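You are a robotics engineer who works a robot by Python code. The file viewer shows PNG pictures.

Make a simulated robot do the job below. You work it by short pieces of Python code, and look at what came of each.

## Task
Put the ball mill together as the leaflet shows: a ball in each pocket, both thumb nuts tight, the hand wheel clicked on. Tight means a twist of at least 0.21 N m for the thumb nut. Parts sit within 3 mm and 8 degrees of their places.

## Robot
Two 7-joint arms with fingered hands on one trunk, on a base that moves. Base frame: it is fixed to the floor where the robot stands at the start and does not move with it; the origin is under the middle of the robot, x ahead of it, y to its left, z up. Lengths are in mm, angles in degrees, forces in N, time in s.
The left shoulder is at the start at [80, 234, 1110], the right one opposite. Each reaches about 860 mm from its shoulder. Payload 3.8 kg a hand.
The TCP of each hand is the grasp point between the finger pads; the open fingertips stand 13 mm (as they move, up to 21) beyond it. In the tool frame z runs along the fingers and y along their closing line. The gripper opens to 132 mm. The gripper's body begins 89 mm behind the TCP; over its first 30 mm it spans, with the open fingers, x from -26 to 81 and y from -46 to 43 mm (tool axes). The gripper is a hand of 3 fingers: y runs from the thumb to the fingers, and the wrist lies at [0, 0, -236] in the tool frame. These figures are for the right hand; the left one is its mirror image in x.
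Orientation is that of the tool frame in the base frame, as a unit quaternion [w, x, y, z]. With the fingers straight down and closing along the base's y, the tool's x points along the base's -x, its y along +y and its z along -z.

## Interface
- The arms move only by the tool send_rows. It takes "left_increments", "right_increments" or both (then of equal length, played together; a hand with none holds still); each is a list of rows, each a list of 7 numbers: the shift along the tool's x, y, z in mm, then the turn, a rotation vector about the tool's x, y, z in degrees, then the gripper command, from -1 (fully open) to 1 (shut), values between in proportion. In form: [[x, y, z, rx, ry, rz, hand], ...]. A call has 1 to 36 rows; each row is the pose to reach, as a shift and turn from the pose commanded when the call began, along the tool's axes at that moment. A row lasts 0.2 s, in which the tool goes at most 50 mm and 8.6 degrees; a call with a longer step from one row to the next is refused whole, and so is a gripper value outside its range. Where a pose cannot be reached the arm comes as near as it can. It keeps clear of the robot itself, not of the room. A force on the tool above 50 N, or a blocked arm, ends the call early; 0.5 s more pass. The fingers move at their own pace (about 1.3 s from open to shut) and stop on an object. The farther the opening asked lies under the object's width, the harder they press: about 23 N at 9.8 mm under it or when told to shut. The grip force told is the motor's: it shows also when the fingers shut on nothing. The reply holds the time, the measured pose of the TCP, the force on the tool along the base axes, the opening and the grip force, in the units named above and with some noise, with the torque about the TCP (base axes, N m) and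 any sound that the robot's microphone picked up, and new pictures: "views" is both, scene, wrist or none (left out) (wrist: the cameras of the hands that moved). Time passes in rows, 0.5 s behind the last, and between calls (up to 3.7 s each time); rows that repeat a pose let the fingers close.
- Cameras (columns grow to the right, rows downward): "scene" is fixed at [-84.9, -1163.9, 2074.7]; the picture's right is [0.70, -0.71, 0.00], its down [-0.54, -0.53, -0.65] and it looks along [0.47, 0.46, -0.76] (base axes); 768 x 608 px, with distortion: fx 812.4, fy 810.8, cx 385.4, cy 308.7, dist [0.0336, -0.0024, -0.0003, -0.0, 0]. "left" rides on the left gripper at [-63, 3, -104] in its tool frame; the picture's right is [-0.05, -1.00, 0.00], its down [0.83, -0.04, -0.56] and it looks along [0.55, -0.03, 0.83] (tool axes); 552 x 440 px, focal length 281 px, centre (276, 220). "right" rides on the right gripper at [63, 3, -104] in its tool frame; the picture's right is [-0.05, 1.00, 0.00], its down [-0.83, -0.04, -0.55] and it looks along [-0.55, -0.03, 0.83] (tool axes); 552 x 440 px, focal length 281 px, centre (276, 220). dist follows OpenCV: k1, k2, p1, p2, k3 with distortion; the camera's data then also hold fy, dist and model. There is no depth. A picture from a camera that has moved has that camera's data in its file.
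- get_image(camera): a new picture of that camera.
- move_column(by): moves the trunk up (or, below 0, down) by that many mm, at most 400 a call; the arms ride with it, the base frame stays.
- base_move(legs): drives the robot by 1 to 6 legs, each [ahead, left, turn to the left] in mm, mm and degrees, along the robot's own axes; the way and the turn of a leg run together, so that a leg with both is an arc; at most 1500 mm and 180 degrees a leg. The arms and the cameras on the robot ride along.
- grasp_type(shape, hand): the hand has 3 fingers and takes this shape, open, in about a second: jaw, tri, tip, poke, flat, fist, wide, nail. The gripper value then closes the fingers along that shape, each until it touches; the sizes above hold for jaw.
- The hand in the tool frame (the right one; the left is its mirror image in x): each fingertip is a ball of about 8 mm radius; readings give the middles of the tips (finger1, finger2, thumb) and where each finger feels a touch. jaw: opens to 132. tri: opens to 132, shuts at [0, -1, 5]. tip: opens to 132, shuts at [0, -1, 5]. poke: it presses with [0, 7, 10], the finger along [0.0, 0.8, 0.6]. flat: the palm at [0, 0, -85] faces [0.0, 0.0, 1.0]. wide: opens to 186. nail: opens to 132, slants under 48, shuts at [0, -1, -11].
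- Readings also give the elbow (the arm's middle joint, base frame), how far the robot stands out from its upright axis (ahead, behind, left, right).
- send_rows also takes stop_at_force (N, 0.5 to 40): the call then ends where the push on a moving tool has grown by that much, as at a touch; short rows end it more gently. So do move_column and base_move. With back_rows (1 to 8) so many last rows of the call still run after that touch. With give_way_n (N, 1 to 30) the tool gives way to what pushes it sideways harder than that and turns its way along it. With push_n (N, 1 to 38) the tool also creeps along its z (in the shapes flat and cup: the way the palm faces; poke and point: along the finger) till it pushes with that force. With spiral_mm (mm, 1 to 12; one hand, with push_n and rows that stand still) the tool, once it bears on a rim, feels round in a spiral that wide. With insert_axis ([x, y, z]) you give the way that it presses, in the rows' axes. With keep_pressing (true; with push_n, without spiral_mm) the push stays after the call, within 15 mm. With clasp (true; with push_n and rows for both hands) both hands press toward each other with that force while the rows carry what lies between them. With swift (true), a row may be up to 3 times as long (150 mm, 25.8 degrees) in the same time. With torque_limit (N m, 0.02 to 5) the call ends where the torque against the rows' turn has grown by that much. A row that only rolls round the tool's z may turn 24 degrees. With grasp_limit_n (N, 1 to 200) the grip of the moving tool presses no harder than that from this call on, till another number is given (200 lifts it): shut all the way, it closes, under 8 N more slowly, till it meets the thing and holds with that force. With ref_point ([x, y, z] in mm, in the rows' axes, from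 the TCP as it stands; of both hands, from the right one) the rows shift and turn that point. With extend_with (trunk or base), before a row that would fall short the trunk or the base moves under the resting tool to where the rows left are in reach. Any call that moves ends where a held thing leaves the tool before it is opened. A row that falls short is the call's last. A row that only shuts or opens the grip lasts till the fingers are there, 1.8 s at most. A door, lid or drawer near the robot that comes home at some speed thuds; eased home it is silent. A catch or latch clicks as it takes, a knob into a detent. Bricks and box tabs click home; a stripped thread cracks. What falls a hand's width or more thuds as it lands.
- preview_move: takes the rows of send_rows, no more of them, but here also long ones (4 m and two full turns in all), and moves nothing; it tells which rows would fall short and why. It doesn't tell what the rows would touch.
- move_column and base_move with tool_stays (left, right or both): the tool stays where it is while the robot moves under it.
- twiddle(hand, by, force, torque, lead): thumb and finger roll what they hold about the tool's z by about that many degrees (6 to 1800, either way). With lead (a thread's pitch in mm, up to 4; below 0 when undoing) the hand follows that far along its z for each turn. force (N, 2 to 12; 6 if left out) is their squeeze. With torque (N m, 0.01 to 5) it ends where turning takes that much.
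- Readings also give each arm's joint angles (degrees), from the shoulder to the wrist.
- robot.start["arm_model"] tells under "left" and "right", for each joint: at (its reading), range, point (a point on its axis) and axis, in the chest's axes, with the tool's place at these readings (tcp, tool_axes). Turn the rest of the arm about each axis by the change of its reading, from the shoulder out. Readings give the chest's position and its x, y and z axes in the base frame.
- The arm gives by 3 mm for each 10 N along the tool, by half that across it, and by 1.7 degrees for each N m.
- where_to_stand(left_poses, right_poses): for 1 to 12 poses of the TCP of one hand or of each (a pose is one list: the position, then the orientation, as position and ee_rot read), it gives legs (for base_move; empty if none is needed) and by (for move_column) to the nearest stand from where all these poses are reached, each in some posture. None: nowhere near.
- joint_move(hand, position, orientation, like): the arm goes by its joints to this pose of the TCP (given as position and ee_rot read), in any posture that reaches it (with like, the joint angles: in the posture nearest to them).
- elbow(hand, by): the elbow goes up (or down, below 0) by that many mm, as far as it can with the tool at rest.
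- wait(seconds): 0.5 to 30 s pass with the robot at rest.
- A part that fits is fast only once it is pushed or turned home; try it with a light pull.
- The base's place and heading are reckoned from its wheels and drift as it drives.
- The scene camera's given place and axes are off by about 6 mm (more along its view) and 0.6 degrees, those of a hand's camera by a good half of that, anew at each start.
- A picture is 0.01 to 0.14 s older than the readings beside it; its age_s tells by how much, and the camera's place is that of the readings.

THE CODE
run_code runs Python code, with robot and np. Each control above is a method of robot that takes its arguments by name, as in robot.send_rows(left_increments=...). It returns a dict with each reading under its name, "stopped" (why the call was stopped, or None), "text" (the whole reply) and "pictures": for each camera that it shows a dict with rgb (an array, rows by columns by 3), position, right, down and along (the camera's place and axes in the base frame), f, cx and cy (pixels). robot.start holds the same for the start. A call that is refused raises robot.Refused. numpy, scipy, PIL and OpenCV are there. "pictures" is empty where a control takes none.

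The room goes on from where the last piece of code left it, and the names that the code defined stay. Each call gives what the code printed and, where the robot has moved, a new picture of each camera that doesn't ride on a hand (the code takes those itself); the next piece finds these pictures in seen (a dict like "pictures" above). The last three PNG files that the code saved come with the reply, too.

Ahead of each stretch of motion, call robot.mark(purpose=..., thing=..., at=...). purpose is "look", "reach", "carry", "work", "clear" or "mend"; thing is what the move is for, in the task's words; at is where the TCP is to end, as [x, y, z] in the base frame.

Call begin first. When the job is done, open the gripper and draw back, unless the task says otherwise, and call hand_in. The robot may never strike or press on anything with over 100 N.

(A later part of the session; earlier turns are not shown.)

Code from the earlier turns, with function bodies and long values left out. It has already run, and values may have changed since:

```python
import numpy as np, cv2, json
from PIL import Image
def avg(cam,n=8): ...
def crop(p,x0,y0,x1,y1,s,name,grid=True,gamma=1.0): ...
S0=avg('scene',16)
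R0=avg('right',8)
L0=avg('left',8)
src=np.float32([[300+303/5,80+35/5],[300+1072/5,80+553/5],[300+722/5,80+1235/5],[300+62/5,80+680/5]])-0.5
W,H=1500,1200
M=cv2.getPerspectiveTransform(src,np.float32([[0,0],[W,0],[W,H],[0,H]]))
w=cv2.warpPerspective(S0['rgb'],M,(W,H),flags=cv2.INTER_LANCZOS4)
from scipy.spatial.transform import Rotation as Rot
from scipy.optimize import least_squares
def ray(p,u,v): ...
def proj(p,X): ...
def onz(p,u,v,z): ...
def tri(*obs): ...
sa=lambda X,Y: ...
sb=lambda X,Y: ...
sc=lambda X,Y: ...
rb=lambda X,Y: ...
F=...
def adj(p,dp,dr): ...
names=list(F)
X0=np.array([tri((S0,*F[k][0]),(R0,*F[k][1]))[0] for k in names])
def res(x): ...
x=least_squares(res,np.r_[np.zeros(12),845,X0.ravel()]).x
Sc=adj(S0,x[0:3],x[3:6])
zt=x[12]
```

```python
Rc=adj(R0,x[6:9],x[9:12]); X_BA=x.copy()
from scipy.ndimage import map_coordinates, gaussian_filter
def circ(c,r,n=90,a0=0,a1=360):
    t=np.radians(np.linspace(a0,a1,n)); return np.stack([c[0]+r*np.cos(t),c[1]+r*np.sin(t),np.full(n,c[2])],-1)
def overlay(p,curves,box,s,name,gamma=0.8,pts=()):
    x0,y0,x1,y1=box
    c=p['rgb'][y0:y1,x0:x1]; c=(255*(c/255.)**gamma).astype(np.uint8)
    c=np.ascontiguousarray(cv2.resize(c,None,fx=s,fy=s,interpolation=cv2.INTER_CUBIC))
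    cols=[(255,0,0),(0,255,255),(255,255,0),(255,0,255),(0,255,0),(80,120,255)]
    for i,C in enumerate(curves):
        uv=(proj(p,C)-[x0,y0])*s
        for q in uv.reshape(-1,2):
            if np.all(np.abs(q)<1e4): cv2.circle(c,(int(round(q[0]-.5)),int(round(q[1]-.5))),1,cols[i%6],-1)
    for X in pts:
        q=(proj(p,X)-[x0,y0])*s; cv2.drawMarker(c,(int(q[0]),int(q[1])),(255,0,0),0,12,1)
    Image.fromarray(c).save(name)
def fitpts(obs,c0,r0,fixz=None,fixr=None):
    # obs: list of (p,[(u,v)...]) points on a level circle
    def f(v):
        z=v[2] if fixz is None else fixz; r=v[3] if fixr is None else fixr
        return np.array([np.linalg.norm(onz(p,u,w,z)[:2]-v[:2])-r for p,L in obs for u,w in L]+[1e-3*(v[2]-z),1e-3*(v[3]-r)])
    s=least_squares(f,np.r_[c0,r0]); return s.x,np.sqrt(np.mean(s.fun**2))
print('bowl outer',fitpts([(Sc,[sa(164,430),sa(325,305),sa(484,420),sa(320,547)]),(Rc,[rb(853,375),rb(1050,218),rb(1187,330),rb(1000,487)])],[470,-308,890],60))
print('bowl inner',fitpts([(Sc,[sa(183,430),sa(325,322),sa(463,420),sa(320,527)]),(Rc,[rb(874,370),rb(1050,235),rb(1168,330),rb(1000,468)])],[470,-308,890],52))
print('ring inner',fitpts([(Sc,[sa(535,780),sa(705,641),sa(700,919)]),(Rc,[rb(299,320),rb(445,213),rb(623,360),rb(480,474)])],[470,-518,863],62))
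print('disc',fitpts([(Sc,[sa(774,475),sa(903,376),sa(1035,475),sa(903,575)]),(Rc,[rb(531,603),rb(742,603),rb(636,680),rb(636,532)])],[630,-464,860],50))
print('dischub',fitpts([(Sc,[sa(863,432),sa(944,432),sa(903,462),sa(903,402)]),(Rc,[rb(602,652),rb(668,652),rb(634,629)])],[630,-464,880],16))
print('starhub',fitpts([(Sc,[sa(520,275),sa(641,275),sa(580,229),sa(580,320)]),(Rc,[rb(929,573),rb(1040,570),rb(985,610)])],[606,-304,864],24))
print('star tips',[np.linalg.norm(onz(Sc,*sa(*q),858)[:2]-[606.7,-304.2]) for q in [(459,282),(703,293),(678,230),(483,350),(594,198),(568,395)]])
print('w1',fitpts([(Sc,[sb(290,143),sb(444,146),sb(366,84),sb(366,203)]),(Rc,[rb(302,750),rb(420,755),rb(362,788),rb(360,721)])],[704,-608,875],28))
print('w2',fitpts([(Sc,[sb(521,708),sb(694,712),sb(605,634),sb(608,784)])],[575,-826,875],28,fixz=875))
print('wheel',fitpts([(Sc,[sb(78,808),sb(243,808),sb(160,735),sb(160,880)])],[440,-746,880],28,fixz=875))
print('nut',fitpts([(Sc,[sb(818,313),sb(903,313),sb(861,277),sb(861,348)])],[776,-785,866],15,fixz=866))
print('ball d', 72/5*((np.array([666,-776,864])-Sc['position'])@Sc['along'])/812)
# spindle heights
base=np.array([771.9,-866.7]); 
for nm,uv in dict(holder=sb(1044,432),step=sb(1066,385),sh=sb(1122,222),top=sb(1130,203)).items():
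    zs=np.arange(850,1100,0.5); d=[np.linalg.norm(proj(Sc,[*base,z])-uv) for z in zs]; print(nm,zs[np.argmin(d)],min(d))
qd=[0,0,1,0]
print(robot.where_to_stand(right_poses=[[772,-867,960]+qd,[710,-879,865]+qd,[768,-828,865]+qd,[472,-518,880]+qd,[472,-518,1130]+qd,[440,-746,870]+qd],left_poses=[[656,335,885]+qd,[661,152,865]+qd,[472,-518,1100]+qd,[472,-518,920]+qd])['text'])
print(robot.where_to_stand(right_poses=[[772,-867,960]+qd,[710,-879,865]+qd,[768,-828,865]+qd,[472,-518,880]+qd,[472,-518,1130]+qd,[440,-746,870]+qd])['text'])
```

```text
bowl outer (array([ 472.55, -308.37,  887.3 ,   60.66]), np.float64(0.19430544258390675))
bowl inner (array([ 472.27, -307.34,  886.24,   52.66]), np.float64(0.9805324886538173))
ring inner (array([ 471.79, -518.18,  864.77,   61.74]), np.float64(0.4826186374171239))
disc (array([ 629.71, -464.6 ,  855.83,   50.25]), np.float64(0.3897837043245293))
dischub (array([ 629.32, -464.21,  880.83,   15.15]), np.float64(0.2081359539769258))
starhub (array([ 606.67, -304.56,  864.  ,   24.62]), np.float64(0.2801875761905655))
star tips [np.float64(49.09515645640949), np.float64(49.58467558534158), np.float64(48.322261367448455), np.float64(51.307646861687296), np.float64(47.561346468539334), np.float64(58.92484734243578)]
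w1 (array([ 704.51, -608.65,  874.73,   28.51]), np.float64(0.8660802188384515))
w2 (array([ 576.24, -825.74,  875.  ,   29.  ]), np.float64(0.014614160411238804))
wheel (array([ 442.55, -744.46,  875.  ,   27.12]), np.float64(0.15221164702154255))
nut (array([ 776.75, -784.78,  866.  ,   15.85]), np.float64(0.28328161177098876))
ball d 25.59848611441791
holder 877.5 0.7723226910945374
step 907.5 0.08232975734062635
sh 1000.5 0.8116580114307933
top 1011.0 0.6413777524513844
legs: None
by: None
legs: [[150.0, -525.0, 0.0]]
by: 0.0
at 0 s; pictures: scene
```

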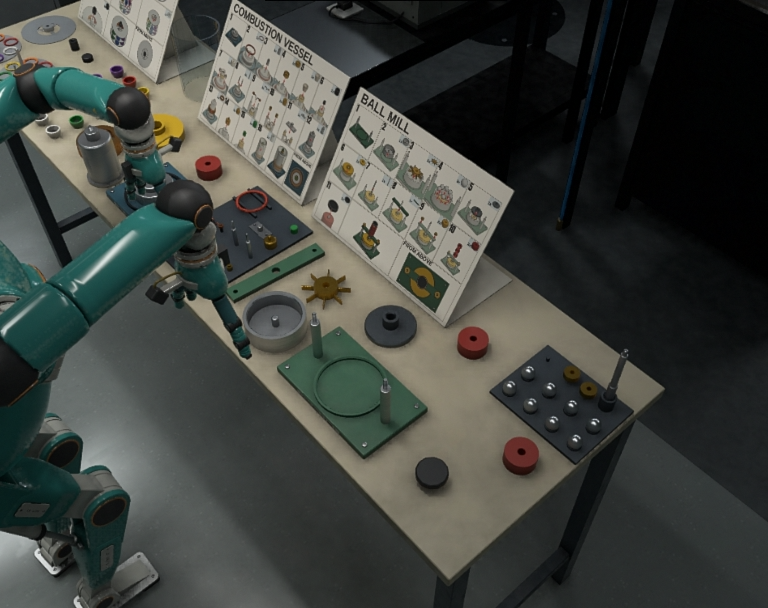

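```python
AM=robot.start['arm_model']
CH0=np.array(robot.start['chest position']); CA0=np.array(robot.start['chest axes']).T
def fk(hand,q,full=False):
    m=AM[hand]; R=np.eye(3); t=np.zeros(3); pts=[]
    for i in range(7):
        a=np.array(m['axis'][i]); a=a/np.linalg.norm(a); p=np.array(m['point'][i])
        pts.append(R@p+t)
        Ri=Rot.from_rotvec(a*np.radians(q[i]-m['at'][i])).as_matrix()
        t=R@(p-Ri@p)+t; R=R@Ri
    P=R@np.array(m['tcp'])+t; A=R@np.array(m['tool_axes']).T
    return (P,A,np.array(pts)) if full else (P,A)
def Rz(a): return Rot.from_euler('z',a,degrees=True).as_matrix()
RD=np.diag([-1.,1,-1])
def down(yaw): return Rz(yaw)@RD
def ik(hand,P,A,stand=(0,0,0),q0=None,dz=0,marg=3):
    Rb=Rz(stand[2]); ch=Rb@CH0+[stand[0],stand[1],dz]; ca=Rb@CA0
    Pc=ca.T@(np.array(P)-ch); Ac=ca.T@A
    rg=np.array(AM[hand]['range']); lo=rg[:,0]+marg; hi=rg[:,1]-marg; mid=rg.mean(1)
    best=None
    for s in ([q0] if q0 is not None else [AM[hand]['at'],[100,60,-50,70,-70,80,0]]):
        s=np.clip(s,lo+.1,hi-.1)
        def f(q):
            p,a=fk(hand,q); return np.r_[p-Pc,Rot.from_matrix(a@Ac.T).as_rotvec()*300,0.004*(q-s)]
        r=least_squares(f,s,bounds=(lo,hi),max_nfev=60)
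        e=np.linalg.norm(r.fun[:6])
        if best is None or e<best[0]-0.05: best=(e,r.x)
    return best
print(ik('right',robot.start['right_position'],RD), ik('left',robot.start['left_position'],RD))
print('toe',onz(Sc,158,578,20))
T=[('right','spindle',[772,-867,960]),('right','spindleUp',[772,-867,1010]),('right','b8',[710,-879,865]),('right','nut2',[768,-828,865]),('right','bowl',[472,-308,875]),('right','star',[607,-304,865]),('right','ctr',[472,-518,880]),('right','ctrHi',[472,-518,1100]),('right','wheel',[440,-746,870]),
('left','lid',[656,335,880]),('left','w3',[661,152,865]),('left','ctr',[472,-518,920]),('left','ctrHi',[472,-518,1100])]
for st in [(0,0,0),(170,-330,-4),(150,-440,-4)]:
    print(st)
    for h,n,P in T:
        e,q=ik(h,P,down(-4),st); print('  ',h,n,round(e,1),q.round(0))
```

```text
(np.float64(2.971446527779238e-05), array([ 68.17, 144.  , -29.57, 116.19, -42.37,  93.37, 103.34])) (np.float64(1.9622441960115542e-06), array([113.81,  37.12, -59.11,  98.93, -83.01, 104.83,  -1.91]))
toe [  94.78 -155.52   20.  ]
(0, 0, 0)
   right spindle 252.7 [ 100.   70.  -60.   11. -100.   67.   58.]
   right spindleUp 256.8 [ 104.   71.  -55.   11. -108.   70.   57.]
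   right b8 221.3 [ 89.  71. -60.  11. -93.  64.  55.]
   right nut2 227.4 [ 93.  67. -67.  11. -89.  63.  60.]
   right bowl 0.0 [-31. 142.  39. 103. -60.  57. 129.]
   right star 0.0 [ 90.  61. -52.  73. -99.  97. 124.]
   right ctr 0.0 [ 58.  96. -35.  88. -84.  87. 105.]
   right ctrHi 0.0 [ -1. 144.   2.  63. -33.  89.  80.]
   right wheel 1.5 [ 84.  80. -59.  11. -87.  90.  45.]
   left lid 0.0 [101.  56. -66.  51. -93.  92. -77.]
   left w3 0.0 [106.  38. -68.  50. -94.  91. -60.]
   left ctr 183.7 [138. -20. -90.  26. -64.  66. -21.]
   left ctrHi 198.8 [154. -20. -90.  14. -51.  77. -27.]
(170, -330, -4)
   right spindle 0.0 [111.  59. -72.  19. -91.  98.  75.]
   right spindleUp 5.8 [119.  56. -84.  11. -84. 101.  71.]
   right b8 0.0 [ 84.  76. -53.  59. -92.  92.  92.]
   right nut2 0.0 [ 93.  64. -57.  46. -97.  93.  92.]
   right bowl 10.9 [ 167.   18. -128.  119.  -35.   30.  169.]
   right star 0.0 [ 144.   27. -116.   96.  -57.   53.  169.]
   right ctr 9.6 [-29. 144.  56. 137. -72.  57. 169.]
   right ctrHi 0.0 [ 11. 144.  49. 119. -34.  83. 149.]
   right wheel 0.0 [ 51. 129. -47. 138. -74.  55. 124.]
   left lid 0.0 [  77.   97.  -67.   51.  -72.   83. -116.]
   left w3 0.0 [ 79. 103. -67.  93. -77.  76. -79.]
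   left ctr 0.0 [121.  11. -70.  94. -86.  93.  19.]
   left ctrHi 0.0 [137.  12. -55.  80. -73. 109.  14.]
(150, -440, -4)
   right spindle 0.0 [111.  61. -73.  45. -87.  98.  99.]
   right spindleUp 0.0 [117.  59. -74.  39. -87. 103.  96.]
   right b8 0.0 [ 88.  72. -58.  72. -92.  91. 110.]
   right nut2 0.0 [ 98.  59. -64.  56. -93.  91. 108.]
   right bowl 0.0 [ 167.    4. -123.   97.  -24.   40.  167.]
   right star 0.0 [ 140.    9. -110.   69.  -52.   64.  165.]
   right ctr 2.9 [ 167.   32. -138.  131.  -49.   27.  169.]
   right ctrHi 0.0 [ 167.   59. -103.  117.  -41.   79.  169.]
   right wheel 0.0 [ -4. 127.  20. 141. -77.  57. 151.]
   left lid 46.4 [  87.   83.  -84.   11.  -65.   83. -142.]
   left w3 0.0 [  80.   98.  -69.   66.  -74.   79. -102.]
   left ctr 0.0 [110.  28. -64. 115. -87.  99.  21.]
   left ctrHi 0.0 [130.  31. -53. 101. -66. 109.  17.]
at 0 s; pictures: none, as the robot has not moved
```

```python
def quat(A):
    q=Rot.from_matrix(A).as_quat(); return [float(q[3]),float(q[0]),float(q[1]),float(q[2])]
def mat(q): return Rot.from_quat([q[1],q[2],q[3],q[0]]).as_matrix()
def ws(R=(),L=()):
    kw={}
    if R: kw['right_poses']=[list(map(float,p[:3]))+quat(down(p[3])) for p in R]
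    if L: kw['left_poses']=[list(map(float,p[:3]))+quat(down(p[3])) for p in L]
    r=robot.where_to_stand(**kw); return r['legs'],r['by']
print(ws(R=[(772,-867,985,40)],L=[(656,335,880,0)]))
print(ws(R=[(772,-867,985,40)]))
print(ws(R=[(772,-867,930,40)]))
print(ws(R=[(768,-828,865,40)],L=[(656,335,880,0)]))
print(ws(R=[(710,-879,865,40)],L=[(656,335,880,0)]))
print(ws(R=[(772,-867,1000,40),(472,-518,880,86),(472,-518,1100,86)],L=[(661,152,865,0),(472,-518,1100,0)]))
print(ws(L=[(656,335,880,0)]))
print(ws(L=[(756,335,880,0)]))
print(ws(L=[(856,235,700,0)]))
for st in [(150,-450,-4),(170,-350,-4)]:
  for yaw in (40,86,130,176):
    for n,P in [('ctr',[472,-518,880]),('ctrHi',[472,-518,1090]),('b1',[668,-727,865]),('bowl',[472,-308,875])]:
        e,q=ik('right',P,down(yaw),st,q0=np.array([90,70,-60,100,-80,90,60.])); print(st,yaw,n,round(e,1),q.round(0))
```

```text
([[225.0, -300.0, 0.0]], 0.0)
([[225.0, -525.0, 0.0]], 0.0)
([[225.0, -525.0, 0.0]], 0.0)
([[225.0, -300.0, 0.0]], 0.0)
([[225.0, -300.0, 0.0]], 0.0)
([[225.0, -450.0, 0.0], [0.0, 0.0, -15.0]], 0.0)
([[75.0, 75.0, 0.0]], 0.0)
([[225.0, 0.0, 0.0]], 0.0)
([[225.0, 0.0, 0.0], [0.0, 0.0, -30.0]], 0.0)
(150, -450, -4) 40 ctr 0.0 [111.  48. -76. 131. -87.  86. 153.]
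(150, -450, -4) 40 ctrHi 0.0 [135.  54. -64. 117. -56.  98. 144.]
(150, -450, -4) 40 b1 0.0 [ 95.  68. -65.  97. -90.  90.  96.]
(150, -450, -4) 40 bowl 0.0 [123.  12. -80.  96. -84.  83. 156.]
(150, -450, -4) 86 ctr 0.0 [102.  45. -66. 131. -90.  95. 107.]
(150, -450, -4) 86 ctrHi 0.0 [130.  52. -57. 117. -58. 103. 102.]
(150, -450, -4) 86 b1 0.0 [ 93.  68. -63.  97. -91.  91.  50.]
(150, -450, -4) 86 bowl 0.0 [116.  10. -73.  96. -91.  91. 110.]
(150, -450, -4) 130 ctr 0.0 [102.  45. -66. 131. -90.  95.  63.]
(150, -450, -4) 130 ctrHi 0.0 [126.  49. -52. 117. -60. 107.  60.]
(150, -450, -4) 130 b1 0.0 [ 94.  68. -63.  97. -91.  90.   6.]
(150, -450, -4) 130 bowl 0.0 [114.  10. -72.  96. -92.  93.  66.]
(150, -450, -4) 176 ctr 0.0 [102.  46. -66. 131. -90.  95.  17.]
(150, -450, -4) 176 ctrHi 0.0 [121.  46. -46. 117. -61. 112.  17.]
(150, -450, -4) 176 b1 0.0 [ 94.  68. -64.  97. -91.  90. -40.]
(150, -450, -4) 176 bowl 0.0 [115.  10. -72.  96. -92.  92.  20.]
(170, -350, -4) 40 ctr 7.4 [ 77.  55. -40. 141. -91. 112. 143.]
(170, -350, -4) 40 ctrHi 0.0 [130.  74. -58. 128. -51. 102. 137.]
(170, -350, -4) 40 b1 0.0 [ 88.  80. -61.  97. -88.  87.  83.]
(170, -350, -4) 40 bowl 0.0 [127.  29. -87. 119. -82.  74. 161.]
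(170, -350, -4) 86 ctr 7.4 [ 77.  55. -40. 141. -91. 112.  97.]
(170, -350, -4) 86 ctrHi 0.0 [124.  71. -51. 128. -52. 105.  94.]
(170, -350, -4) 86 b1 0.0 [ 87.  80. -61.  97. -88.  88.  37.]
(170, -350, -4) 86 bowl 0.0 [110.  26. -72. 118. -91.  93. 116.]
(170, -350, -4) 130 ctr 7.4 [ 77.  55. -40. 141. -91. 112.  53.]
(170, -350, -4) 130 ctrHi 0.0 [119.  68. -44. 127. -53. 109.  53.]
(170, -350, -4) 130 b1 0.0 [ 87.  80. -61.  97. -88.  88.  -7.]
(170, -350, -4) 130 bowl 0.0 [109.  25. -70. 118. -92.  95.  72.]
(170, -350, -4) 176 ctr 7.4 [ 77.  55. -40. 141. -91. 112.   7.]
(170, -350, -4) 176 ctrHi 0.0 [116.  65. -40. 127. -53. 112.   9.]
(170, -350, -4) 176 b1 0.0 [ 87.  80. -61.  97. -88.  88. -53.]
(170, -350, -4) 176 bowl 0.0 [109.  25. -71. 118. -92.  94.  26.]
at 0 s; pictures: scene
```

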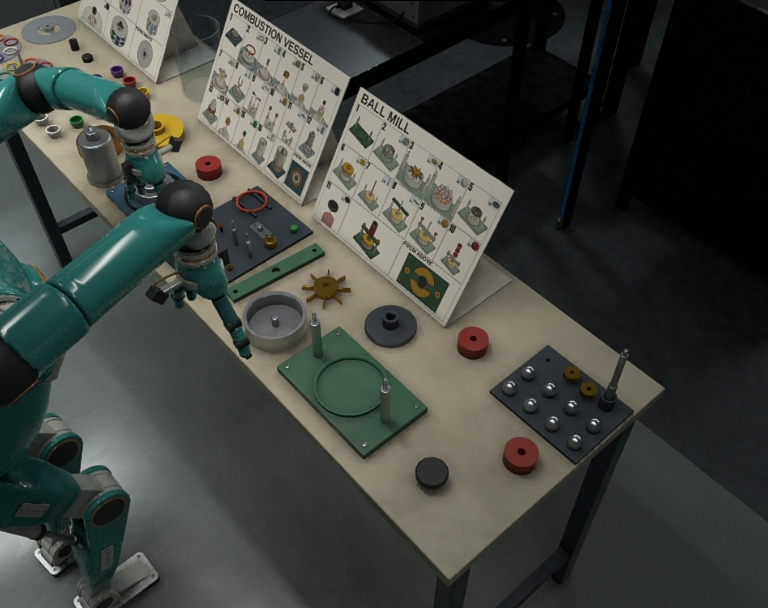

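```python
ST=dict(robot.start); LOG=[]
def upd(r,show=True,hand=None):
    global ST
    ST.update({k:v for k,v in r.items() if k not in('pictures',)}); LOG.append({k:v for k,v in r.items() if k!='pictures'})
    if show:
        for h in ([hand] if hand else ['left','right']):
            A=mat(r[h+'_ee_rot']); 
            print(h,'t',r['time'],'P',r[h+'_position'],'yaw %.1f tilt'%yawof(A),np.degrees(A[:2,2]).round(2),'F',r[h+'_wrist_force'],'T',r[h+'_ft_torque'],'gap',r[h+'_finger_gap'],'grip',r[h+'_grasp_force'],'tips',r[h+'_fingertips'],'q',r[h+'_joint angles'])
        ex={k:v for k,v in r.items() if k not in robot.start and k not in('pictures','text')}
        print('  stopped:',r['stopped'],ex if ex else '')
        known=tuple(k+':' for k in robot.start)
        other=[l for l in r['text'].split('\n') if not l.startswith(known) and not l.startswith(tuple(k+':' for k in ex)) and l.strip()]
        if other: print('  TEXT:',other)
    return r
def yawof(A): return float(np.degrees(np.arctan2(-A[0,1],A[1,1])))
def pose(h): return np.array(ST[h+'_position'],float),mat(ST[h+'_ee_rot'])
GR={'left':-1.0,'right':-1.0}
def g_of(gap): return float(np.clip(1-gap/66.,-1,1))
def plan(h,wps,v=45,w=8.0,blend=30,acc=18,start=None,vend=None):
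    """wps: list of (P, A or yaw or None, grip or None) -> rows; corners rounded"""
    P0,A0=start if start is not None else pose(h)
    K=[np.r_[P0,0,0,0,GR[h]]]; prev=np.zeros(3)
    for wp in wps:
        P,A,g=(list(wp)+[None,None])[:3]
        if A is None: rv=prev
        else:
            if np.isscalar(A): A=down(A)
            rv=np.degrees(Rot.from_matrix(A0.T@A).as_rotvec())
            if np.linalg.norm(rv)>1e-6:
                alt=rv*(1-360/np.linalg.norm(rv))
                if np.linalg.norm(alt-prev)<np.linalg.norm(rv-prev): rv=alt
        prev=rv; K.append(np.r_[P,rv,K[-1][6] if g is None else g])
    K=np.array(K); D=[K[0]]
    L=lambda a,b:max(np.linalg.norm(a[:3]-b[:3]),np.linalg.norm(a[3:6]-b[3:6])*v/w,1e-6)
    for i in range(1,len(K)-1):
        l0,l1=L(K[i-1],K[i]),L(K[i],K[i+1]); a=K[i]+(K[i-1]-K[i])*min(blend/l0,.5); b=K[i]+(K[i+1]-K[i])*min(blend/l1,.5)
        for t in np.linspace(0,1,12): D.append((1-t)**2*a+2*t*(1-t)*K[i]+t*t*b)
    D.append(K[-1]); D=np.array(D)
    s=np.r_[0,np.cumsum([L(D[i],D[i+1]) for i in range(len(D)-1)])]; S=s[-1]
    ss=np.linspace(0,S,400); vv=np.minimum(v,np.minimum(np.sqrt(2*acc*ss+9),np.sqrt(2*(vend or acc*0.6)*(S-ss)+4)))
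    tt=np.r_[0,np.cumsum(np.diff(ss)/(0.5*(vv[1:]+vv[:-1])))]; n=max(1,int(np.ceil(tt[-1])))
    si=np.interp(np.arange(1,n+1)*tt[-1]/n,tt,ss)
    Q=np.stack([np.interp(si,s,D[:,j]) for j in range(7)],-1)
    rows=np.c_[(Q[:,:3]-P0)@A0,Q[:,3:]]
    return [[float(round(a,3)) for a in r] for r in rows]
def go(h,wps,hold=0,show=True,v=45,w=8.0,blend=30,acc=18,vend=None,**kw):
    rows=plan(h,wps,v,w,blend,acc,vend=vend); rows+= [rows[-1]]*hold
    r=robot.send_rows(**{h+'_increments':rows},**kw); GR[h]=rows[-1][6]
    return upd(r,show,h)
def prev(h,wps,**k):
    rows=plan(h,wps,**k); r=robot.preview_move(**{h+'_increments':rows}); print(len(rows),'rows:',r['text'])
V=[]   # all hand-camera views
def snap(h,n=4,tag=''):
    ims=[];ps=[]
    for i in range(n):
        p=robot.get_image(camera=h)['pictures'][h]; ims.append(p['rgb'].astype(float)); ps.append(p)
    p=dict(ps[-1]); p['rgb']=np.clip(np.mean(ims,0),0,255).astype(np.uint8)
    for k in('position','right','down','along'): p[k]=np.mean([q[k] for q in ps],0)
    p['hand']=h; p['tag']=tag; p['tcp'],p['A']=pose(h); p['tips']=np.array(ST[h+'_fingertips']); p['stand']=STAND; V.append(p); return p
STAND=0
for p,h in((R0,'right'),(L0,'left')):
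    p['hand']=h;p['tag']='start';p['tcp'],p['A']=pose(h);p['tips']=np.array(ST[h+'_fingertips']);p['stand']=0;V.append(p)
prev('right',[([400,-370,1030],22),([472,-308,940],41),([472,-308,883],41),([472,-308,1010],41),([472,-518,1010],41),([472,-518,895],41)])
prev('left',[([560,150,1080],0),([656,335,1000],0),([656,335,880],0)])
prev('left',[([560,150,1080],-20),([656,335,1000],-40),([656,335,880],-40)])
```

```text
20 rows: every row is in reach
right fingertips at the last pose, as now bent (base frame): [[414.0, -469.0, 890.0], [432.0, -454.0, 890.0], [521.0, -574.0, 891.0]]
16 rows: every row is in reach
left fingertips at the last pose, as now bent (base frame): [[669.0, 409.0, 876.0], [645.0, 409.0, 876.0], [657.0, 260.0, 877.0]]
16 rows: every row is in reach
left fingertips at the last pose, as now bent (base frame): [[714.0, 384.0, 876.0], [695.0, 399.0, 876.0], [609.0, 277.0, 877.0]]
at 0 s; pictures: scene
```

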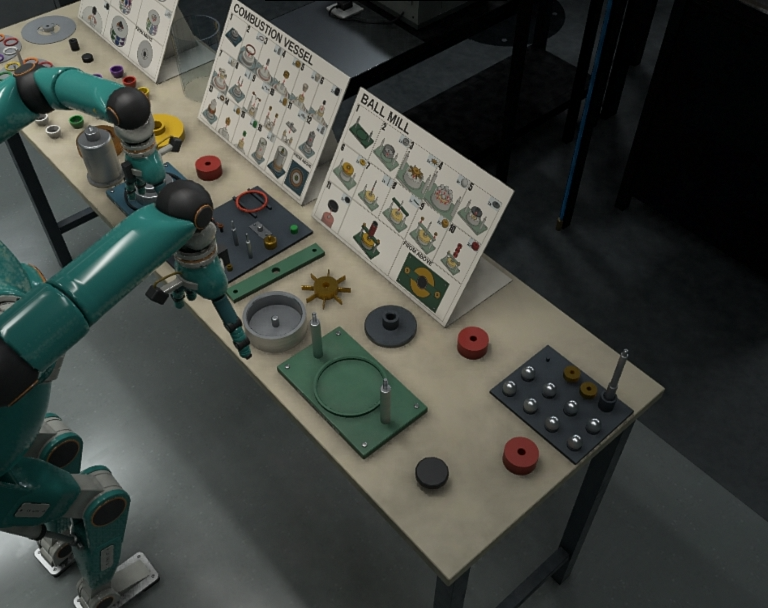

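```python
robot.mark(purpose='reach',thing='bowl',at=[472,-308,883])
go('right',[([415,-375,1030],18)])
p=snap('right',6,'way1'); crop(p,0,0,552,440,2.5,'a.png')
```

```text
right t 2.0 P [413.1, -373.1, 1030.5] yaw 17.8 tilt [-0.45 -0.07] F [0.8, 1.4, 0.5] T [0.0, 0.01, -0.01] gap 131.9 grip 0.1 tips [[12.4, 74.7, 5.1], [-11.4, 73.6, 4.9], [-0.2, -74.7, 3.8]] q [15.8, 130.9, 13.0, 106.3, -51.7, 81.5, 97.8]
  stopped: None {"right joints allow a turn about the tool's z of": [80.0, -270.0]}
at 2 s; pictures: scene, a.png
```

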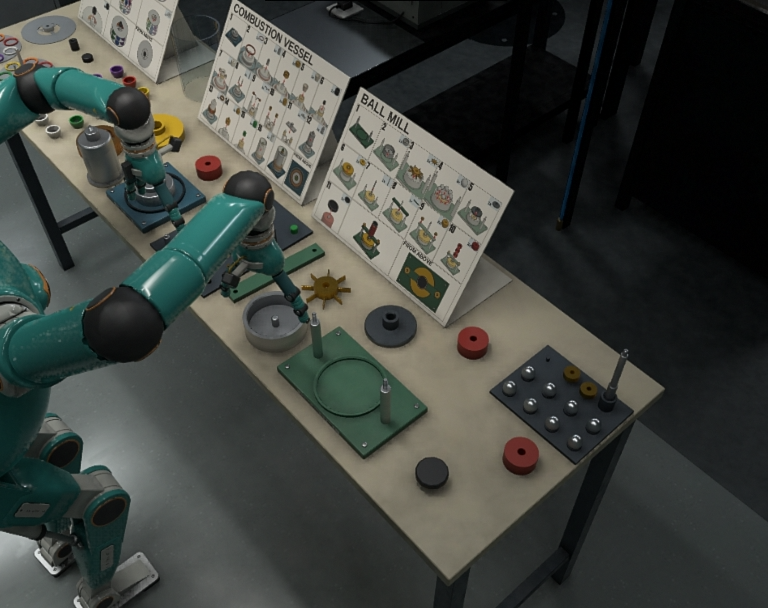

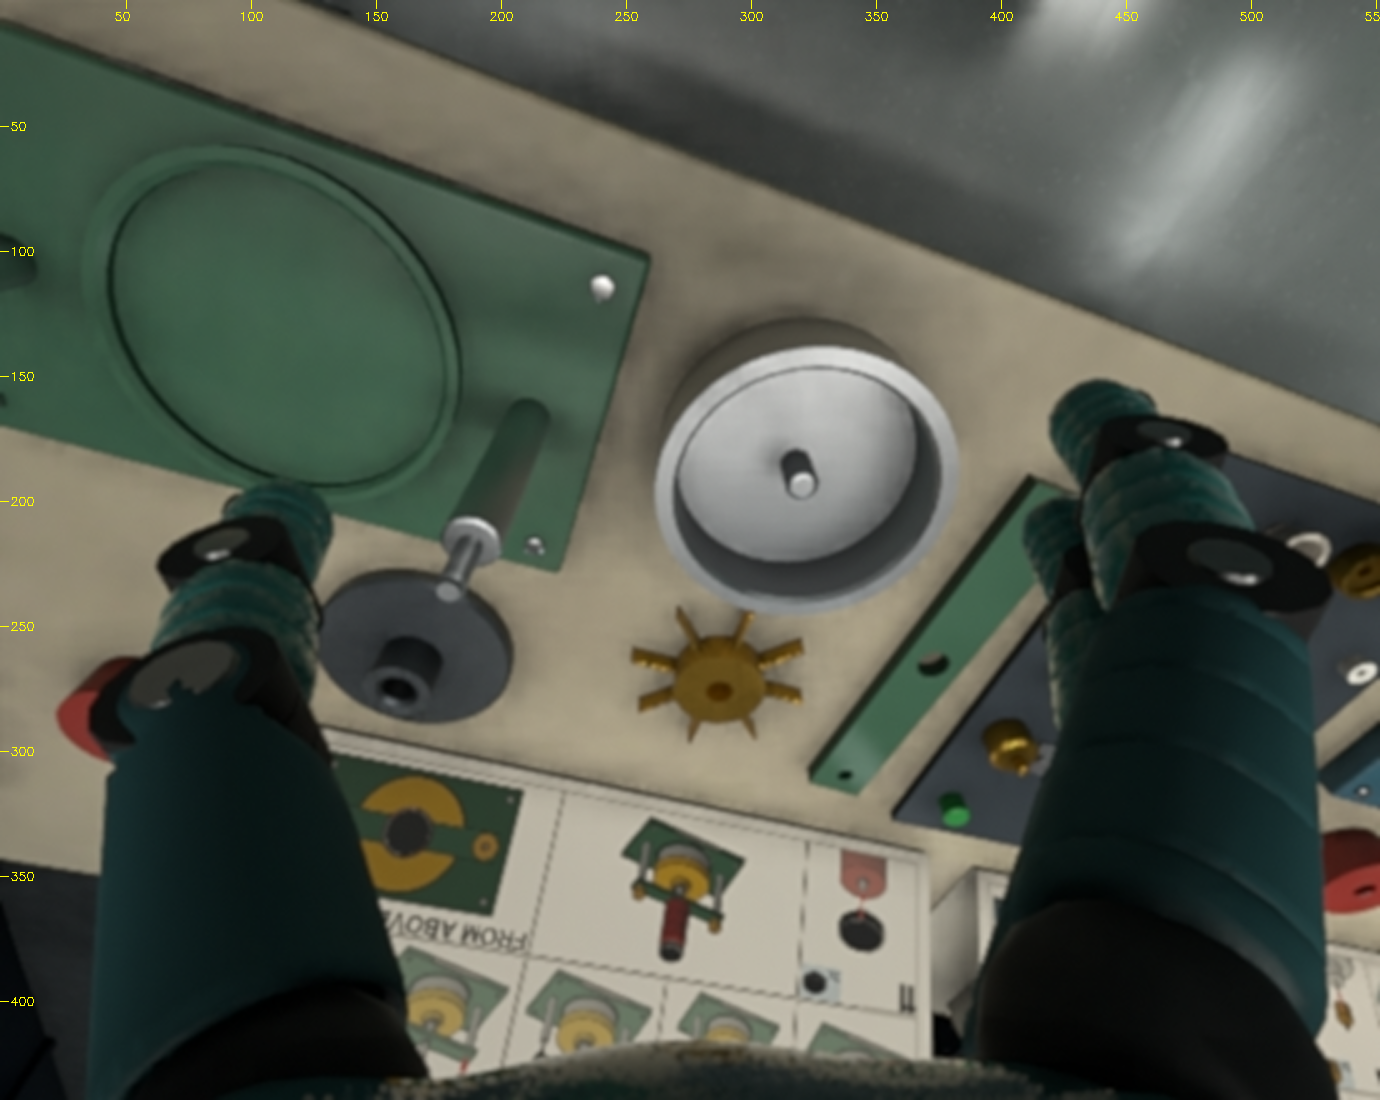

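```python
go('right',[([470,-310,1010],38),([472.5,-308.4,925],41)],blend=25)
p=snap('right',6,'hoverbowl'); crop(p,0,0,552,440,2.5,'a.png')
```

```text
right t 3.9 P [475.1, -310.0, 924.5] yaw 41.0 tilt [0.17 0.19] F [-0.1, 0.1, 0.6] T [0.03, -0.01, -0.02] gap 131.9 grip 0.0 tips [[12.4, 74.7, 5.1], [-11.4, 73.6, 4.9], [-0.2, -74.7, 3.8]] q [-24.2, 139.7, 39.9, 101.4, -57.1, 65.2, 82.8]
  stopped: None {"right joints allow a turn about the tool's z of": [90.0, -260.0]}
at 4 s; pictures: scene, a.png
```

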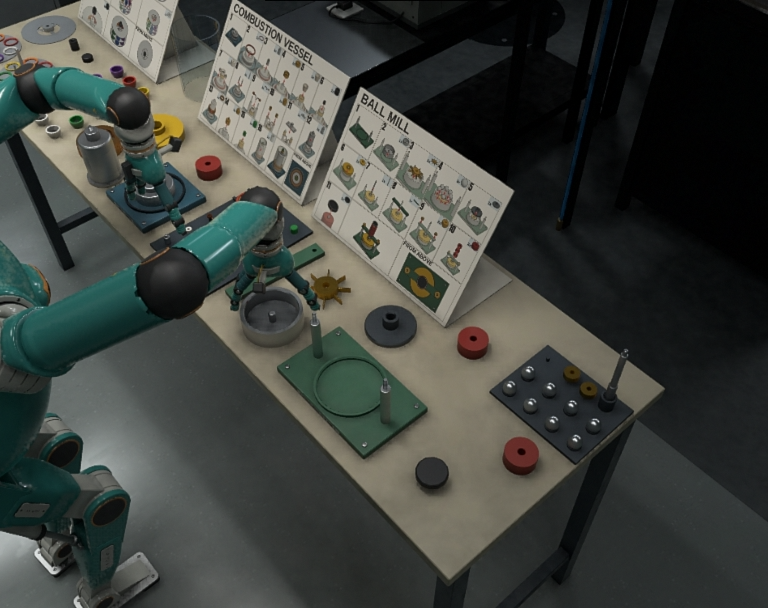

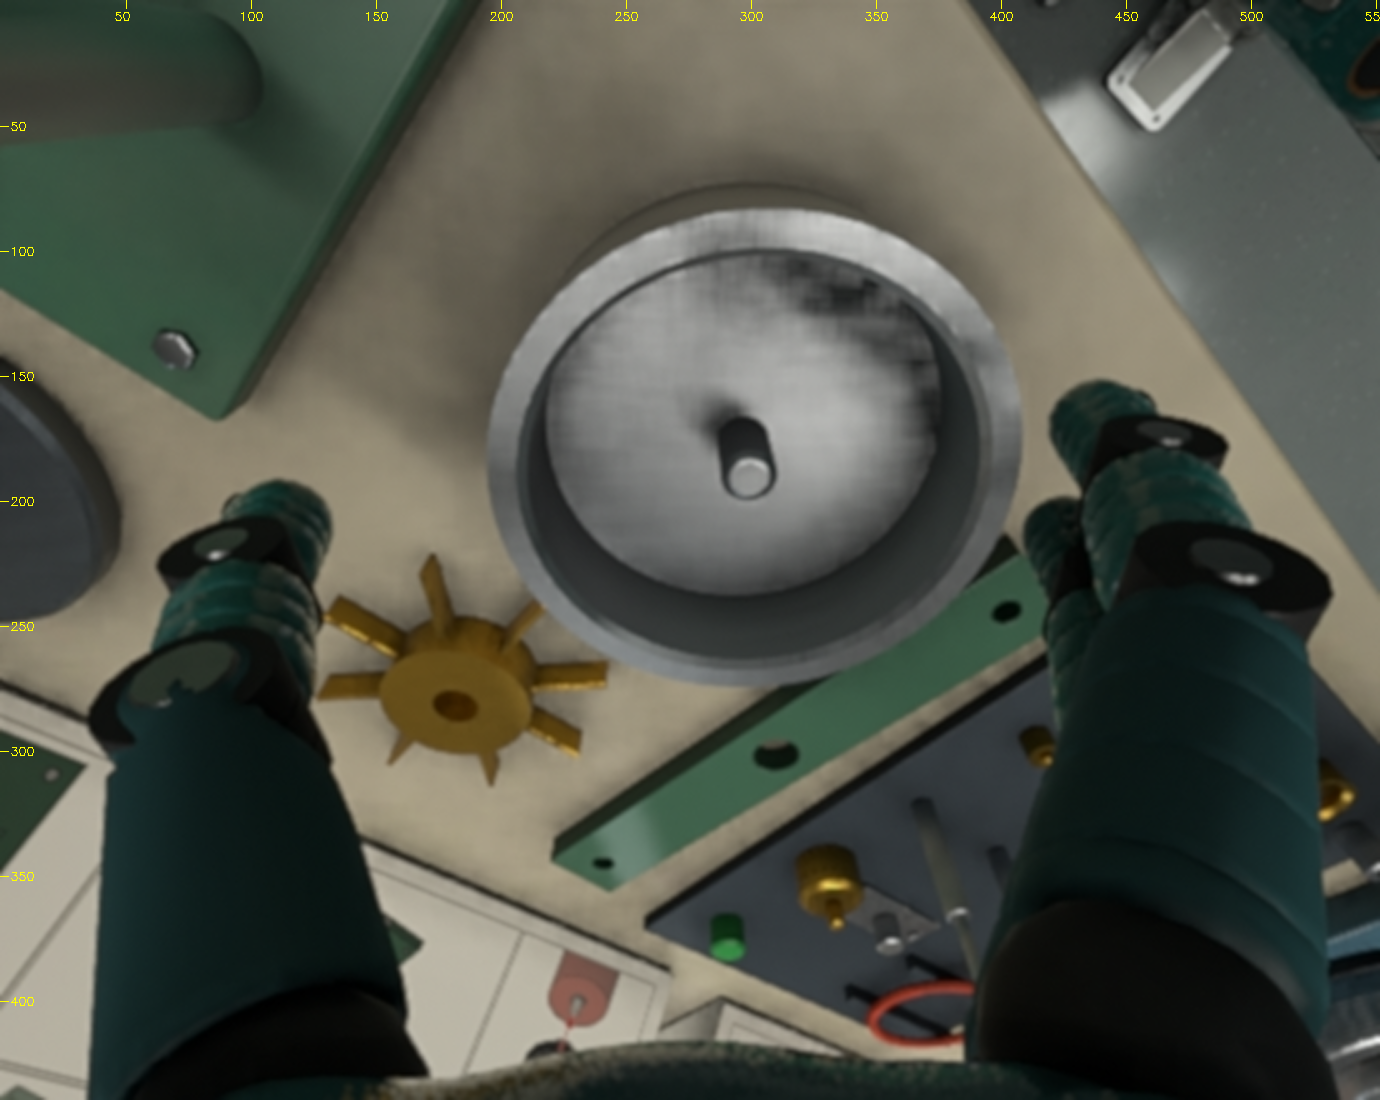

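```python
S1=avg('scene',8)
a=S0['rgb'][250:380,210:360]; b=S1['rgb'][250:380,210:360]
Image.fromarray(cv2.resize(np.hstack([a,b]),None,fx=5,fy=5,interpolation=cv2.INTER_CUBIC)).save('a.png')
print(LOG[-1]['text'])
print(plan('right',[([470,-310,1010],38),([472.5,-308.4,925],41)],blend=25,start=(np.array([413.1,-373.1,1030.5]),down(17.8))))
p=V[-1]
for v,uv in((V[0],rb(1012,347)),(V[2],(803/2.5,484/2.5)),(V[3],(749/2.5,477/2.5))): print(onz(v,*uv,879))
for v,uv in((V[0],rb(985,573)),(V[2],(719/2.5,691/2.5)),(V[3],(455/2.5,705/2.5))): print(onz(v,*uv,864))
```

```text
time: 3.9
left_position: [438.2, -9.9, 986.3]
left_ee_rot: [0.0, 0.0, 1.0, 0.0]
left_wrist_force: [0.1, 0.2, 0.6]
left_ft_torque: [-0.03, 0.01, 0.02]
left_finger_gap: 131.9
left_grasp_force: 0.1
left_shape: jaw
left_fingertips: [[-12.8, 74.4, 4.7], [11.5, 73.7, 5.1], [-0.1, -74.5, 5.1]]
left_joint angles: [114.1, 37.2, -59.0, 98.7, -82.9, 105.0, -2.1]
left_elbow: [400.3, 272.7, 1143.6]
right_position: [475.1, -310.0, 924.5]
right_ee_rot: [0.002, -0.35, 0.937, 0.001]
right_wrist_force: [-0.1, 0.1, 0.6]
right_ft_torque: [0.03, -0.01, -0.02]
right_finger_gap: 131.9
right_grasp_force: 0.0
right_shape: jaw
right_fingertips: [[12.4, 74.7, 5.1], [-11.4, 73.6, 4.9], [-0.2, -74.7, 3.8]]
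right_joint angles: [-24.2, 139.7, 39.9, 101.4, -57.1, 65.2, 82.8]
right_elbow: [228.8, -441.8, 1270.1]
right joints allow a turn about the tool's z of: [90.0, -260.0]
trunk travel left (down, up): [-400.0, 82.0]
robot x, y, heading: [0.0, -2.1, -0.1]
stands out: [537.0, 280.0, 335.0, 524.0]
chest position: [32.3, -0.9, 1099.8]
chest axes: [[0.9143, 0.0, -0.4051], [0.0, 1.0, 0.0], [0.4051, 0.0, 0.9143]]
[[-6.471, 3.76, 1.806, 0.0, 0.0, -1.779, -1.0], [-22.389, 13.009, 6.248, 0.0, 0.0, -6.156, -1.0], [-46.959, 27.284, 13.104, 0.0, 0.0, -12.912, -1.0], [-71.108, 41.22, 28.709, 0.0, 0.0, -19.785, -1.0], [-74.822, 43.044, 60.671, 0.0, 0.0, -21.618, -1.0], [-75.622, 43.256, 84.375, 0.0, 0.0, -22.454, -1.0], [-76.126, 43.389, 99.318, 0.0, 0.0, -22.982, -1.0], [-76.335, 43.444, 105.5, 0.0, 0.0, -23.2, -1.0]]
[ 471.43 -313.28  879.  ]
[ 473.44 -309.59  879.  ]
[ 479.37 -289.5   879.  ]
[ 606.94 -308.62  864.  ]
[ 609.69 -305.59  864.  ]
[ 609.93 -304.82  864.  ]
at 4 s; pictures: a.png
```

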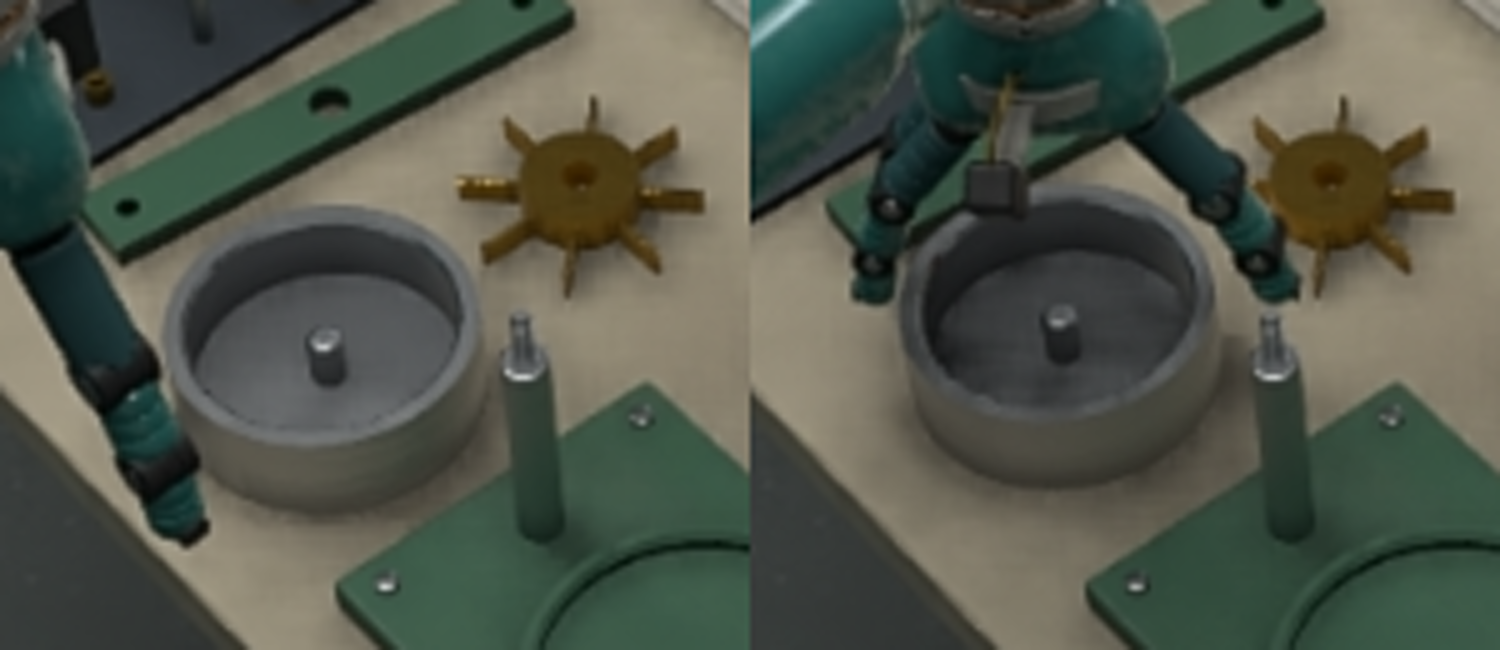

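```python
def edges(p,C,k=3.0,sig=0.7,pol=0,minG=3):
    """C: Nx3 dense curve. returns subpixel edge points near its projection"""
    im=gaussian_filter(p['rgb'].astype(float),(sig,sig,0)); uv=proj(p,C)
    t=np.gradient(uv,axis=0); n=np.c_[t[:,1],-t[:,0]]; n/=np.linalg.norm(n,axis=1)[:,None]
    cen=uv.mean(0); 
    if np.mean(np.sum(n*(uv-cen),1))<0: n=-n
    s=np.arange(-k-0.5,k+0.51,0.25); out=[]
    Hh,Ww=im.shape[:2]
    for q,m in zip(uv,n):
        if not(k+2<q[0]<Ww-k-2 and k+2<q[1]<Hh-k-2): continue
        xy=q+s[:,None]*m-0.5
        pr=np.stack([map_coordinates(im[...,c],[xy[:,1],xy[:,0]],order=1) for c in range(3)],-1)
        d=(pr[4:]-pr[:-4]); g=np.linalg.norm(d,axis=1)
        if pol: g=g*(np.sign(d.sum(1))==pol)
        i=np.argmax(g)
        if i==0 or i==len(g)-1 or g[i]<minG: continue
        lo,hi=max(0,i-3),min(len(g),i+4); wv=np.clip(g[lo:hi]-0.7*g[i],0,None); si=(s[2:-2][lo:hi]*wv).sum()/wv.sum()
        out.append(q+si*m)
    return np.array(out)
def rays(p,uv):
    return np.array([ray(p,u,v)[1] for u,v in uv]) if 'dist' in p else (lambda d:d/np.linalg.norm(d,axis=1)[:,None])(((uv[:,0]-p['cx'])/p['f'])[:,None]*p['right']+((uv[:,1]-p['cy'])/p['f'])[:,None]*p['down']+p['along'])
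def camd(p,uv):  # directions in camera frame
    B=np.array([p['right'],p['down'],p['along']]); return rays(p,np.array(uv,float))@np.linalg.inv(B)
def circres(p,dc,c,r):
    B=np.array([p['right'],p['down'],p['along']]); d=dc@B; o=np.array(p['position']); t=(c[2]-o[2])/d[:,2]; X=o+d*t[:,None]
    rad=X[:,:2]-c[:2]; rr=np.linalg.norm(rad,axis=1); nrm=rad/rr[:,None]
    # scale to pixels
    tang=np.c_[-nrm[:,1],nrm[:,0],np.zeros(len(rr))]; pl=np.cross(d,tang); pl/=np.linalg.norm(pl,axis=1)[:,None]
    return (rr-r)*np.abs(np.sum(pl[:,:2]*nrm,1))/t*p['f']
MOUNT={'right':np.zeros(6),'left':np.zeros(6)}
def cam(p,m=None):
    if 'hand' not in p: 
        m=SCN if m is None else m; return adj(p,m[:3],m[3:])
    m=MOUNT[p['hand']] if m is None else m
    B=np.array([p['right'],p['down'],p['along']]).T
    return adj(p,B@m[:3],B@m[3:])
SCN=X_BA[:6].copy()
for v in V: 
    print(v['tag'],v['A'].T@(v['position']-v['tcp']),v['A'].T@v['along'],v['A'].T@v['right'])
h25=lambda X,Y:(X/2.5,Y/2.5)
OBS=[]  # (view,name,uv)
for k,(a,b) in F.items(): OBS+=[(S0,k,a),(R0,k,b)]
OBS.append((S0,'boltFL',sa(641,515))); OBS.append((S0,'barN',sa(127,307))); OBS.append((S0,'w3',sc(831,654)))
for k,q in dict(boltNL=(602,287),boltFL=(535,546),plateNL=(650,262),plateFL=(558,571),postL=(449,592),postLsh=(471,540),disc=(397,689),star=(719,691),barC=(933,664),barF=(845,775),bowlpin=(803,484),w3=(1364,889)).items(): OBS.append((V[2],k,h25(*q)))
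for k,q in dict(boltFL=(175,350),plateFL=(218,420),star=(455,705),barC=(776,755),barF=(603,863),barN=(1007,611)).items(): OBS.append((V[3],k,h25(*q)))
PT={k:X for k,X in zip(names,X_BA[13:].reshape(-1,3))}; PT.update(boltFL=np.array([540,-412,863.]),barN=np.array([470,-184,858.]),w3=np.array([661,152,875.]))
CIR={}; EOBS=[]
def BA(freeMount=('right',),verbose=True):
    pn=sorted({k for _,k,_ in OBS}); cn=sorted({k for _,k,_ in EOBS}); views=[]
    for v,_,_ in OBS+EOBS:
        if 'hand' in v and not any(v is u for u in views): views.append(v)
    vi=lambda v:[i for i,u in enumerate(views) if u is v][0]
    x0=np.r_[SCN,MOUNT['right'],MOUNT['left'],np.zeros(6*len(views)),np.ravel([PT[k] for k in pn]),np.ravel([CIR[k] for k in cn])]
    o1=18+6*len(views); o2=o1+3*len(pn)
    def cams(x):
        D={}
        for v,_,_ in OBS+EOBS:
            if id(v) in D: continue
            if 'hand' in v:
                i=vi(v); e=x[18+6*i:24+6*i]; D[id(v)]=adj(cam(v,x[6:12] if v['hand']=='right' else x[12:18]),e[:3],e[3:])
            else: D[id(v)]=cam(v,x[:6])
        return D
    def f(x):
        D=cams(x); X=x[o1:o2].reshape(-1,3); Cc=x[o2:].reshape(-1,4); g=lambda k:X[pn.index(k)]
        r=[x[:3]/6,x[3:6]/.5,x[6:9]/2.5,x[9:12]/.35,x[12:15]/2.5,x[15:18]/.35,(x[18:o1].reshape(-1,6)/[.3,.3,.3,.05,.05,.05]).ravel()]
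        for v,k,uv in OBS: r.append((proj(D[id(v)],g(k))-uv)/0.5)
        for v,k,dc in EOBS:
            c=Cc[cn.index(k)]; r.append(circres(D[id(v)],dc,c[:3],c[3])/0.3*np.sqrt(min(1,12/len(dc))))
        for grp in (['boltNL','boltFR','boltNR','boltFL'],['barC','barF','barN'],['plateNL','plateFL','plateFR','plateNR'],['trayNL','trayFL']):
            grp=[k for k in grp if k in pn]; r.append(np.array([g(k)[2]-g(grp[0])[2] for k in grp[1:]])/.2)
        if 'bowl1' in cn: r.append((Cc[cn.index('bowl0')][2:]-Cc[cn.index('bowl1')][2:])/.05)
        return np.concatenate(r)
    s=least_squares(f,x0,loss='soft_l1',f_scale=1.5); x=s.x
    SCN[:]=x[:6]; MOUNT['right']=x[6:12]; MOUNT['left']=x[12:18]
    for k,X in zip(pn,x[o1:o2].reshape(-1,3)): PT[k]=X
    for k,X in zip(cn,x[o2:].reshape(-1,4)): CIR[k]=X
    if verbose:
        cov=np.linalg.pinv(s.jac.T@s.jac); sd=np.sqrt(np.diag(cov))
        print('scene',SCN,'\nright',MOUNT['right'],sd[6:12],'\nleft',MOUNT['left'],sd[12:18],'\nviews',x[18:o1].reshape(-1,6),'rms',np.sqrt(np.mean(s.fun**2)))
        D=cams(x)
        for v,k,uv in OBS:
            e=proj(D[id(v)],PT[k])-uv
            if np.linalg.norm(e)>0.9: print('  big',v.get('tag','scene'),k,e)
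        for v,k,dc in EOBS: print('  c',v.get('tag','scene'),k,len(dc),np.median(np.abs(circres(D[id(v)],dc,CIR[k][:3],CIR[k][3]))).round(2),end=';')
        print()
BA()
for k in PT: print(k,PT[k])
```

```text
start [  63.3     2.77 -104.93] [-0.55 -0.03  0.83] [-0.05  1.   -0.  ]
start [ -62.3    4.2 -106.7] [ 0.56 -0.03  0.83] [-0.05 -1.    0.  ]
way1 [  62.4     2.71 -105.21] [-0.55 -0.03  0.83] [-0.05  1.    0.  ]
hoverbowl [  63.31    2.71 -104.48] [-0.55 -0.03  0.83] [-0.05  1.    0.  ]
scene [ 0.37  1.47 -0.89 -0.15  0.09  0.5 ] 
right [-0.11 -0.37 -0.33 -0.01  0.5   0.18] [1.64 1.86 2.18 0.16 0.19 0.24] 
left [-0. -0. -0. -0.  0.  0.] [2.5  2.5  2.5  0.35 0.35 0.35] 
views [[ 0.03  0.16  0.14  0.04 -0.01  0.01]
 [-0.02 -0.31 -0.16 -0.04  0.01 -0.02]
 [-0.02  0.1   0.01  0.01  0.    0.01]] rms 0.372939872245148

boltNL [ 420.76 -403.92  863.04]
boltFR [ 525.96 -632.55  863.04]
boltNR [ 405.8  -623.51  863.04]
bowlpin [ 473.37 -307.61  877.25]
star [ 608.95 -303.35  863.3 ]
disc [ 630.59 -464.13  882.03]
barC [ 566.5  -196.92  858.12]
barF [ 661.45 -208.96  858.12]
postL [ 480.58 -422.88  981.88]
postLsh [ 479.52 -422.98  957.23]
w1 [ 706.57 -607.94  874.33]
plateNL [ 408.48 -388.83  859.45]
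plateFL [ 556.33 -399.18  859.45]
plateFR [ 539.04 -648.13  859.46]
plateNR [ 392.2  -636.89  859.45]
trayNL [ 649.4  -698.62  850.25]
trayFL [ 810.54 -708.72  850.26]
leaf [ 705.07 -539.69  848.98]
boltFL [ 541.75 -411.84  863.06]
barN [ 471.86 -184.84  858.12]
w3 [664.17 156.48 874.81]
at 4 s; pictures: none, as the robot has not moved
```

```python
def addc(v,k,c,k_px=2.5,a0=0,a1=360,n=72,pol=0,keep=1.0):
    CIR.setdefault(k,np.array(c,float)); c=CIR[k]
    e=edges(cam(v),circ(c[:3],c[3],n,a0,a1),k_px,pol=pol)
    dc=camd(v,e); q=cam(v)
    s=least_squares(lambda y:circres(q,dc,np.r_[y[:2],c[2]],y[2]),np.r_[c[:2],c[3]],loss='cauchy',f_scale=0.3)
    ok=np.abs(s.fun)<0.6; EOBS.append((v,k,dc[ok])); print(v.get('tag','scene'),k,ok.sum(),'/',n,s.x); return e[ok]
EOBS.clear(); CIR.clear()
for v in (S0,V[0],V[2]): addc(v,'bowl0',[474,-307.5,887,60.6],2.0)
for v in (S1,V[3]): addc(v,'bowl1',[478.5,-289.5,887,60.6],3.0 if 'hand' in v else 2)
for v in (S0,V[0],V[2],V[3]): addc(v,'starhub',[609,-303.5,863.5,24.6],2.0)
for v in (S0,V[0],V[2]): addc(v,'disc',[631.5,-464,855.5,50.2],1.5)
BA()
for k in CIR: print(k,CIR[k])
c=CIR['bowl1']; overlay(cam(V[3]),[circ(c,c[3]),circ([*c[:2],847],c[3]),circ(c,52.6),circ([*c[:2],857],50.5),circ([*c[:2],877],5),circ(CIR['starhub'],24.6),circ([*CIR['starhub'][:2],858],49.5)],(110,50,430,330),4,'a.png')
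m=(PT['boltNL']+PT['boltFR']+PT['boltNR']+PT['boltFL'])/4; print(m)
overlay(cam(V[2]),[circ([*m[:2],864.5],61.7),circ([*m[:2],864.5],66),circ([*m[:2],859.5],61.7),circ([*m[:2],859.5],66)],(0,30,270,250),5,'b.png')
overlay(cam(S0),[circ([*m[:2],864.5],61.7),circ([*m[:2],864.5],66),circ([*m[:2],859.5],61.7),circ([*m[:2],859.5],66)],(295,340,405,430),12,'c.png')
```

```text
scene bowl0 53 / 72 [ 473.93 -306.98   60.28]
start bowl0 52 / 72 [ 474.41 -308.26   60.72]
way1 bowl0 67 / 72 [ 474.16 -306.6    61.18]
scene bowl1 33 / 72 [ 477.33 -293.48   60.28]
hoverbowl bowl1 53 / 72 [ 478.95 -287.7    61.06]
scene starhub 46 / 72 [ 607.49 -304.77   25.38]
start starhub 49 / 72 [ 607.76 -304.36   24.82]
way1 starhub 59 / 72 [ 608.98 -302.48   24.84]
hoverbowl starhub 65 / 72 [ 608.68 -303.28   24.64]
scene disc 52 / 72 [ 631.33 -463.98   50.69]
start disc 56 / 72 [ 631.47 -464.53   50.93]
way1 disc 39 / 72 [ 632.48 -463.82   51.25]
scene [-0.56  5.29  0.88 -0.19  0.16  0.55] 
right [ 2.36 -2.04 -1.33  0.04  0.54 -0.03] [1.48 2.   2.35 0.11 0.16 0.21] 
left [-0.  0. -0.  0.  0.  0.] [2.5  2.5  2.5  0.35 0.35 0.35] 
views [[-0.11  0.07  0.31  0.   -0.01 -0.02]
 [ 0.31  0.01 -0.7  -0.02  0.03 -0.06]
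 [-0.16 -0.1   0.13  0.02 -0.01  0.27]] rms 0.6260321856520072
  big scene barC [0.35 0.88]
  big scene barN [0.37 1.18]
  c scene bowl0 53 0.35;  c start bowl0 52 0.11;  c way1 bowl0 67 0.2;  c scene bowl1 33 0.95;  c hoverbowl bowl1 53 0.18;  c scene starhub 46 0.21;  c start starhub 49 0.14;  c way1 starhub 59 0.14;  c hoverbowl starhub 65 0.12;  c scene disc 52 0.15;  c start disc 56 0.1;  c way1 disc 39 0.13;
bowl0 [ 469.91 -305.89  889.23   60.14]
bowl1 [ 474.43 -287.95  889.2    60.08]
starhub [ 604.76 -301.27  863.94   24.68]
disc [ 627.78 -461.07  856.91   50.74]
[ 470.28 -515.24  864.94]
at 4 s; pictures: a.png, b.png, c.png
```

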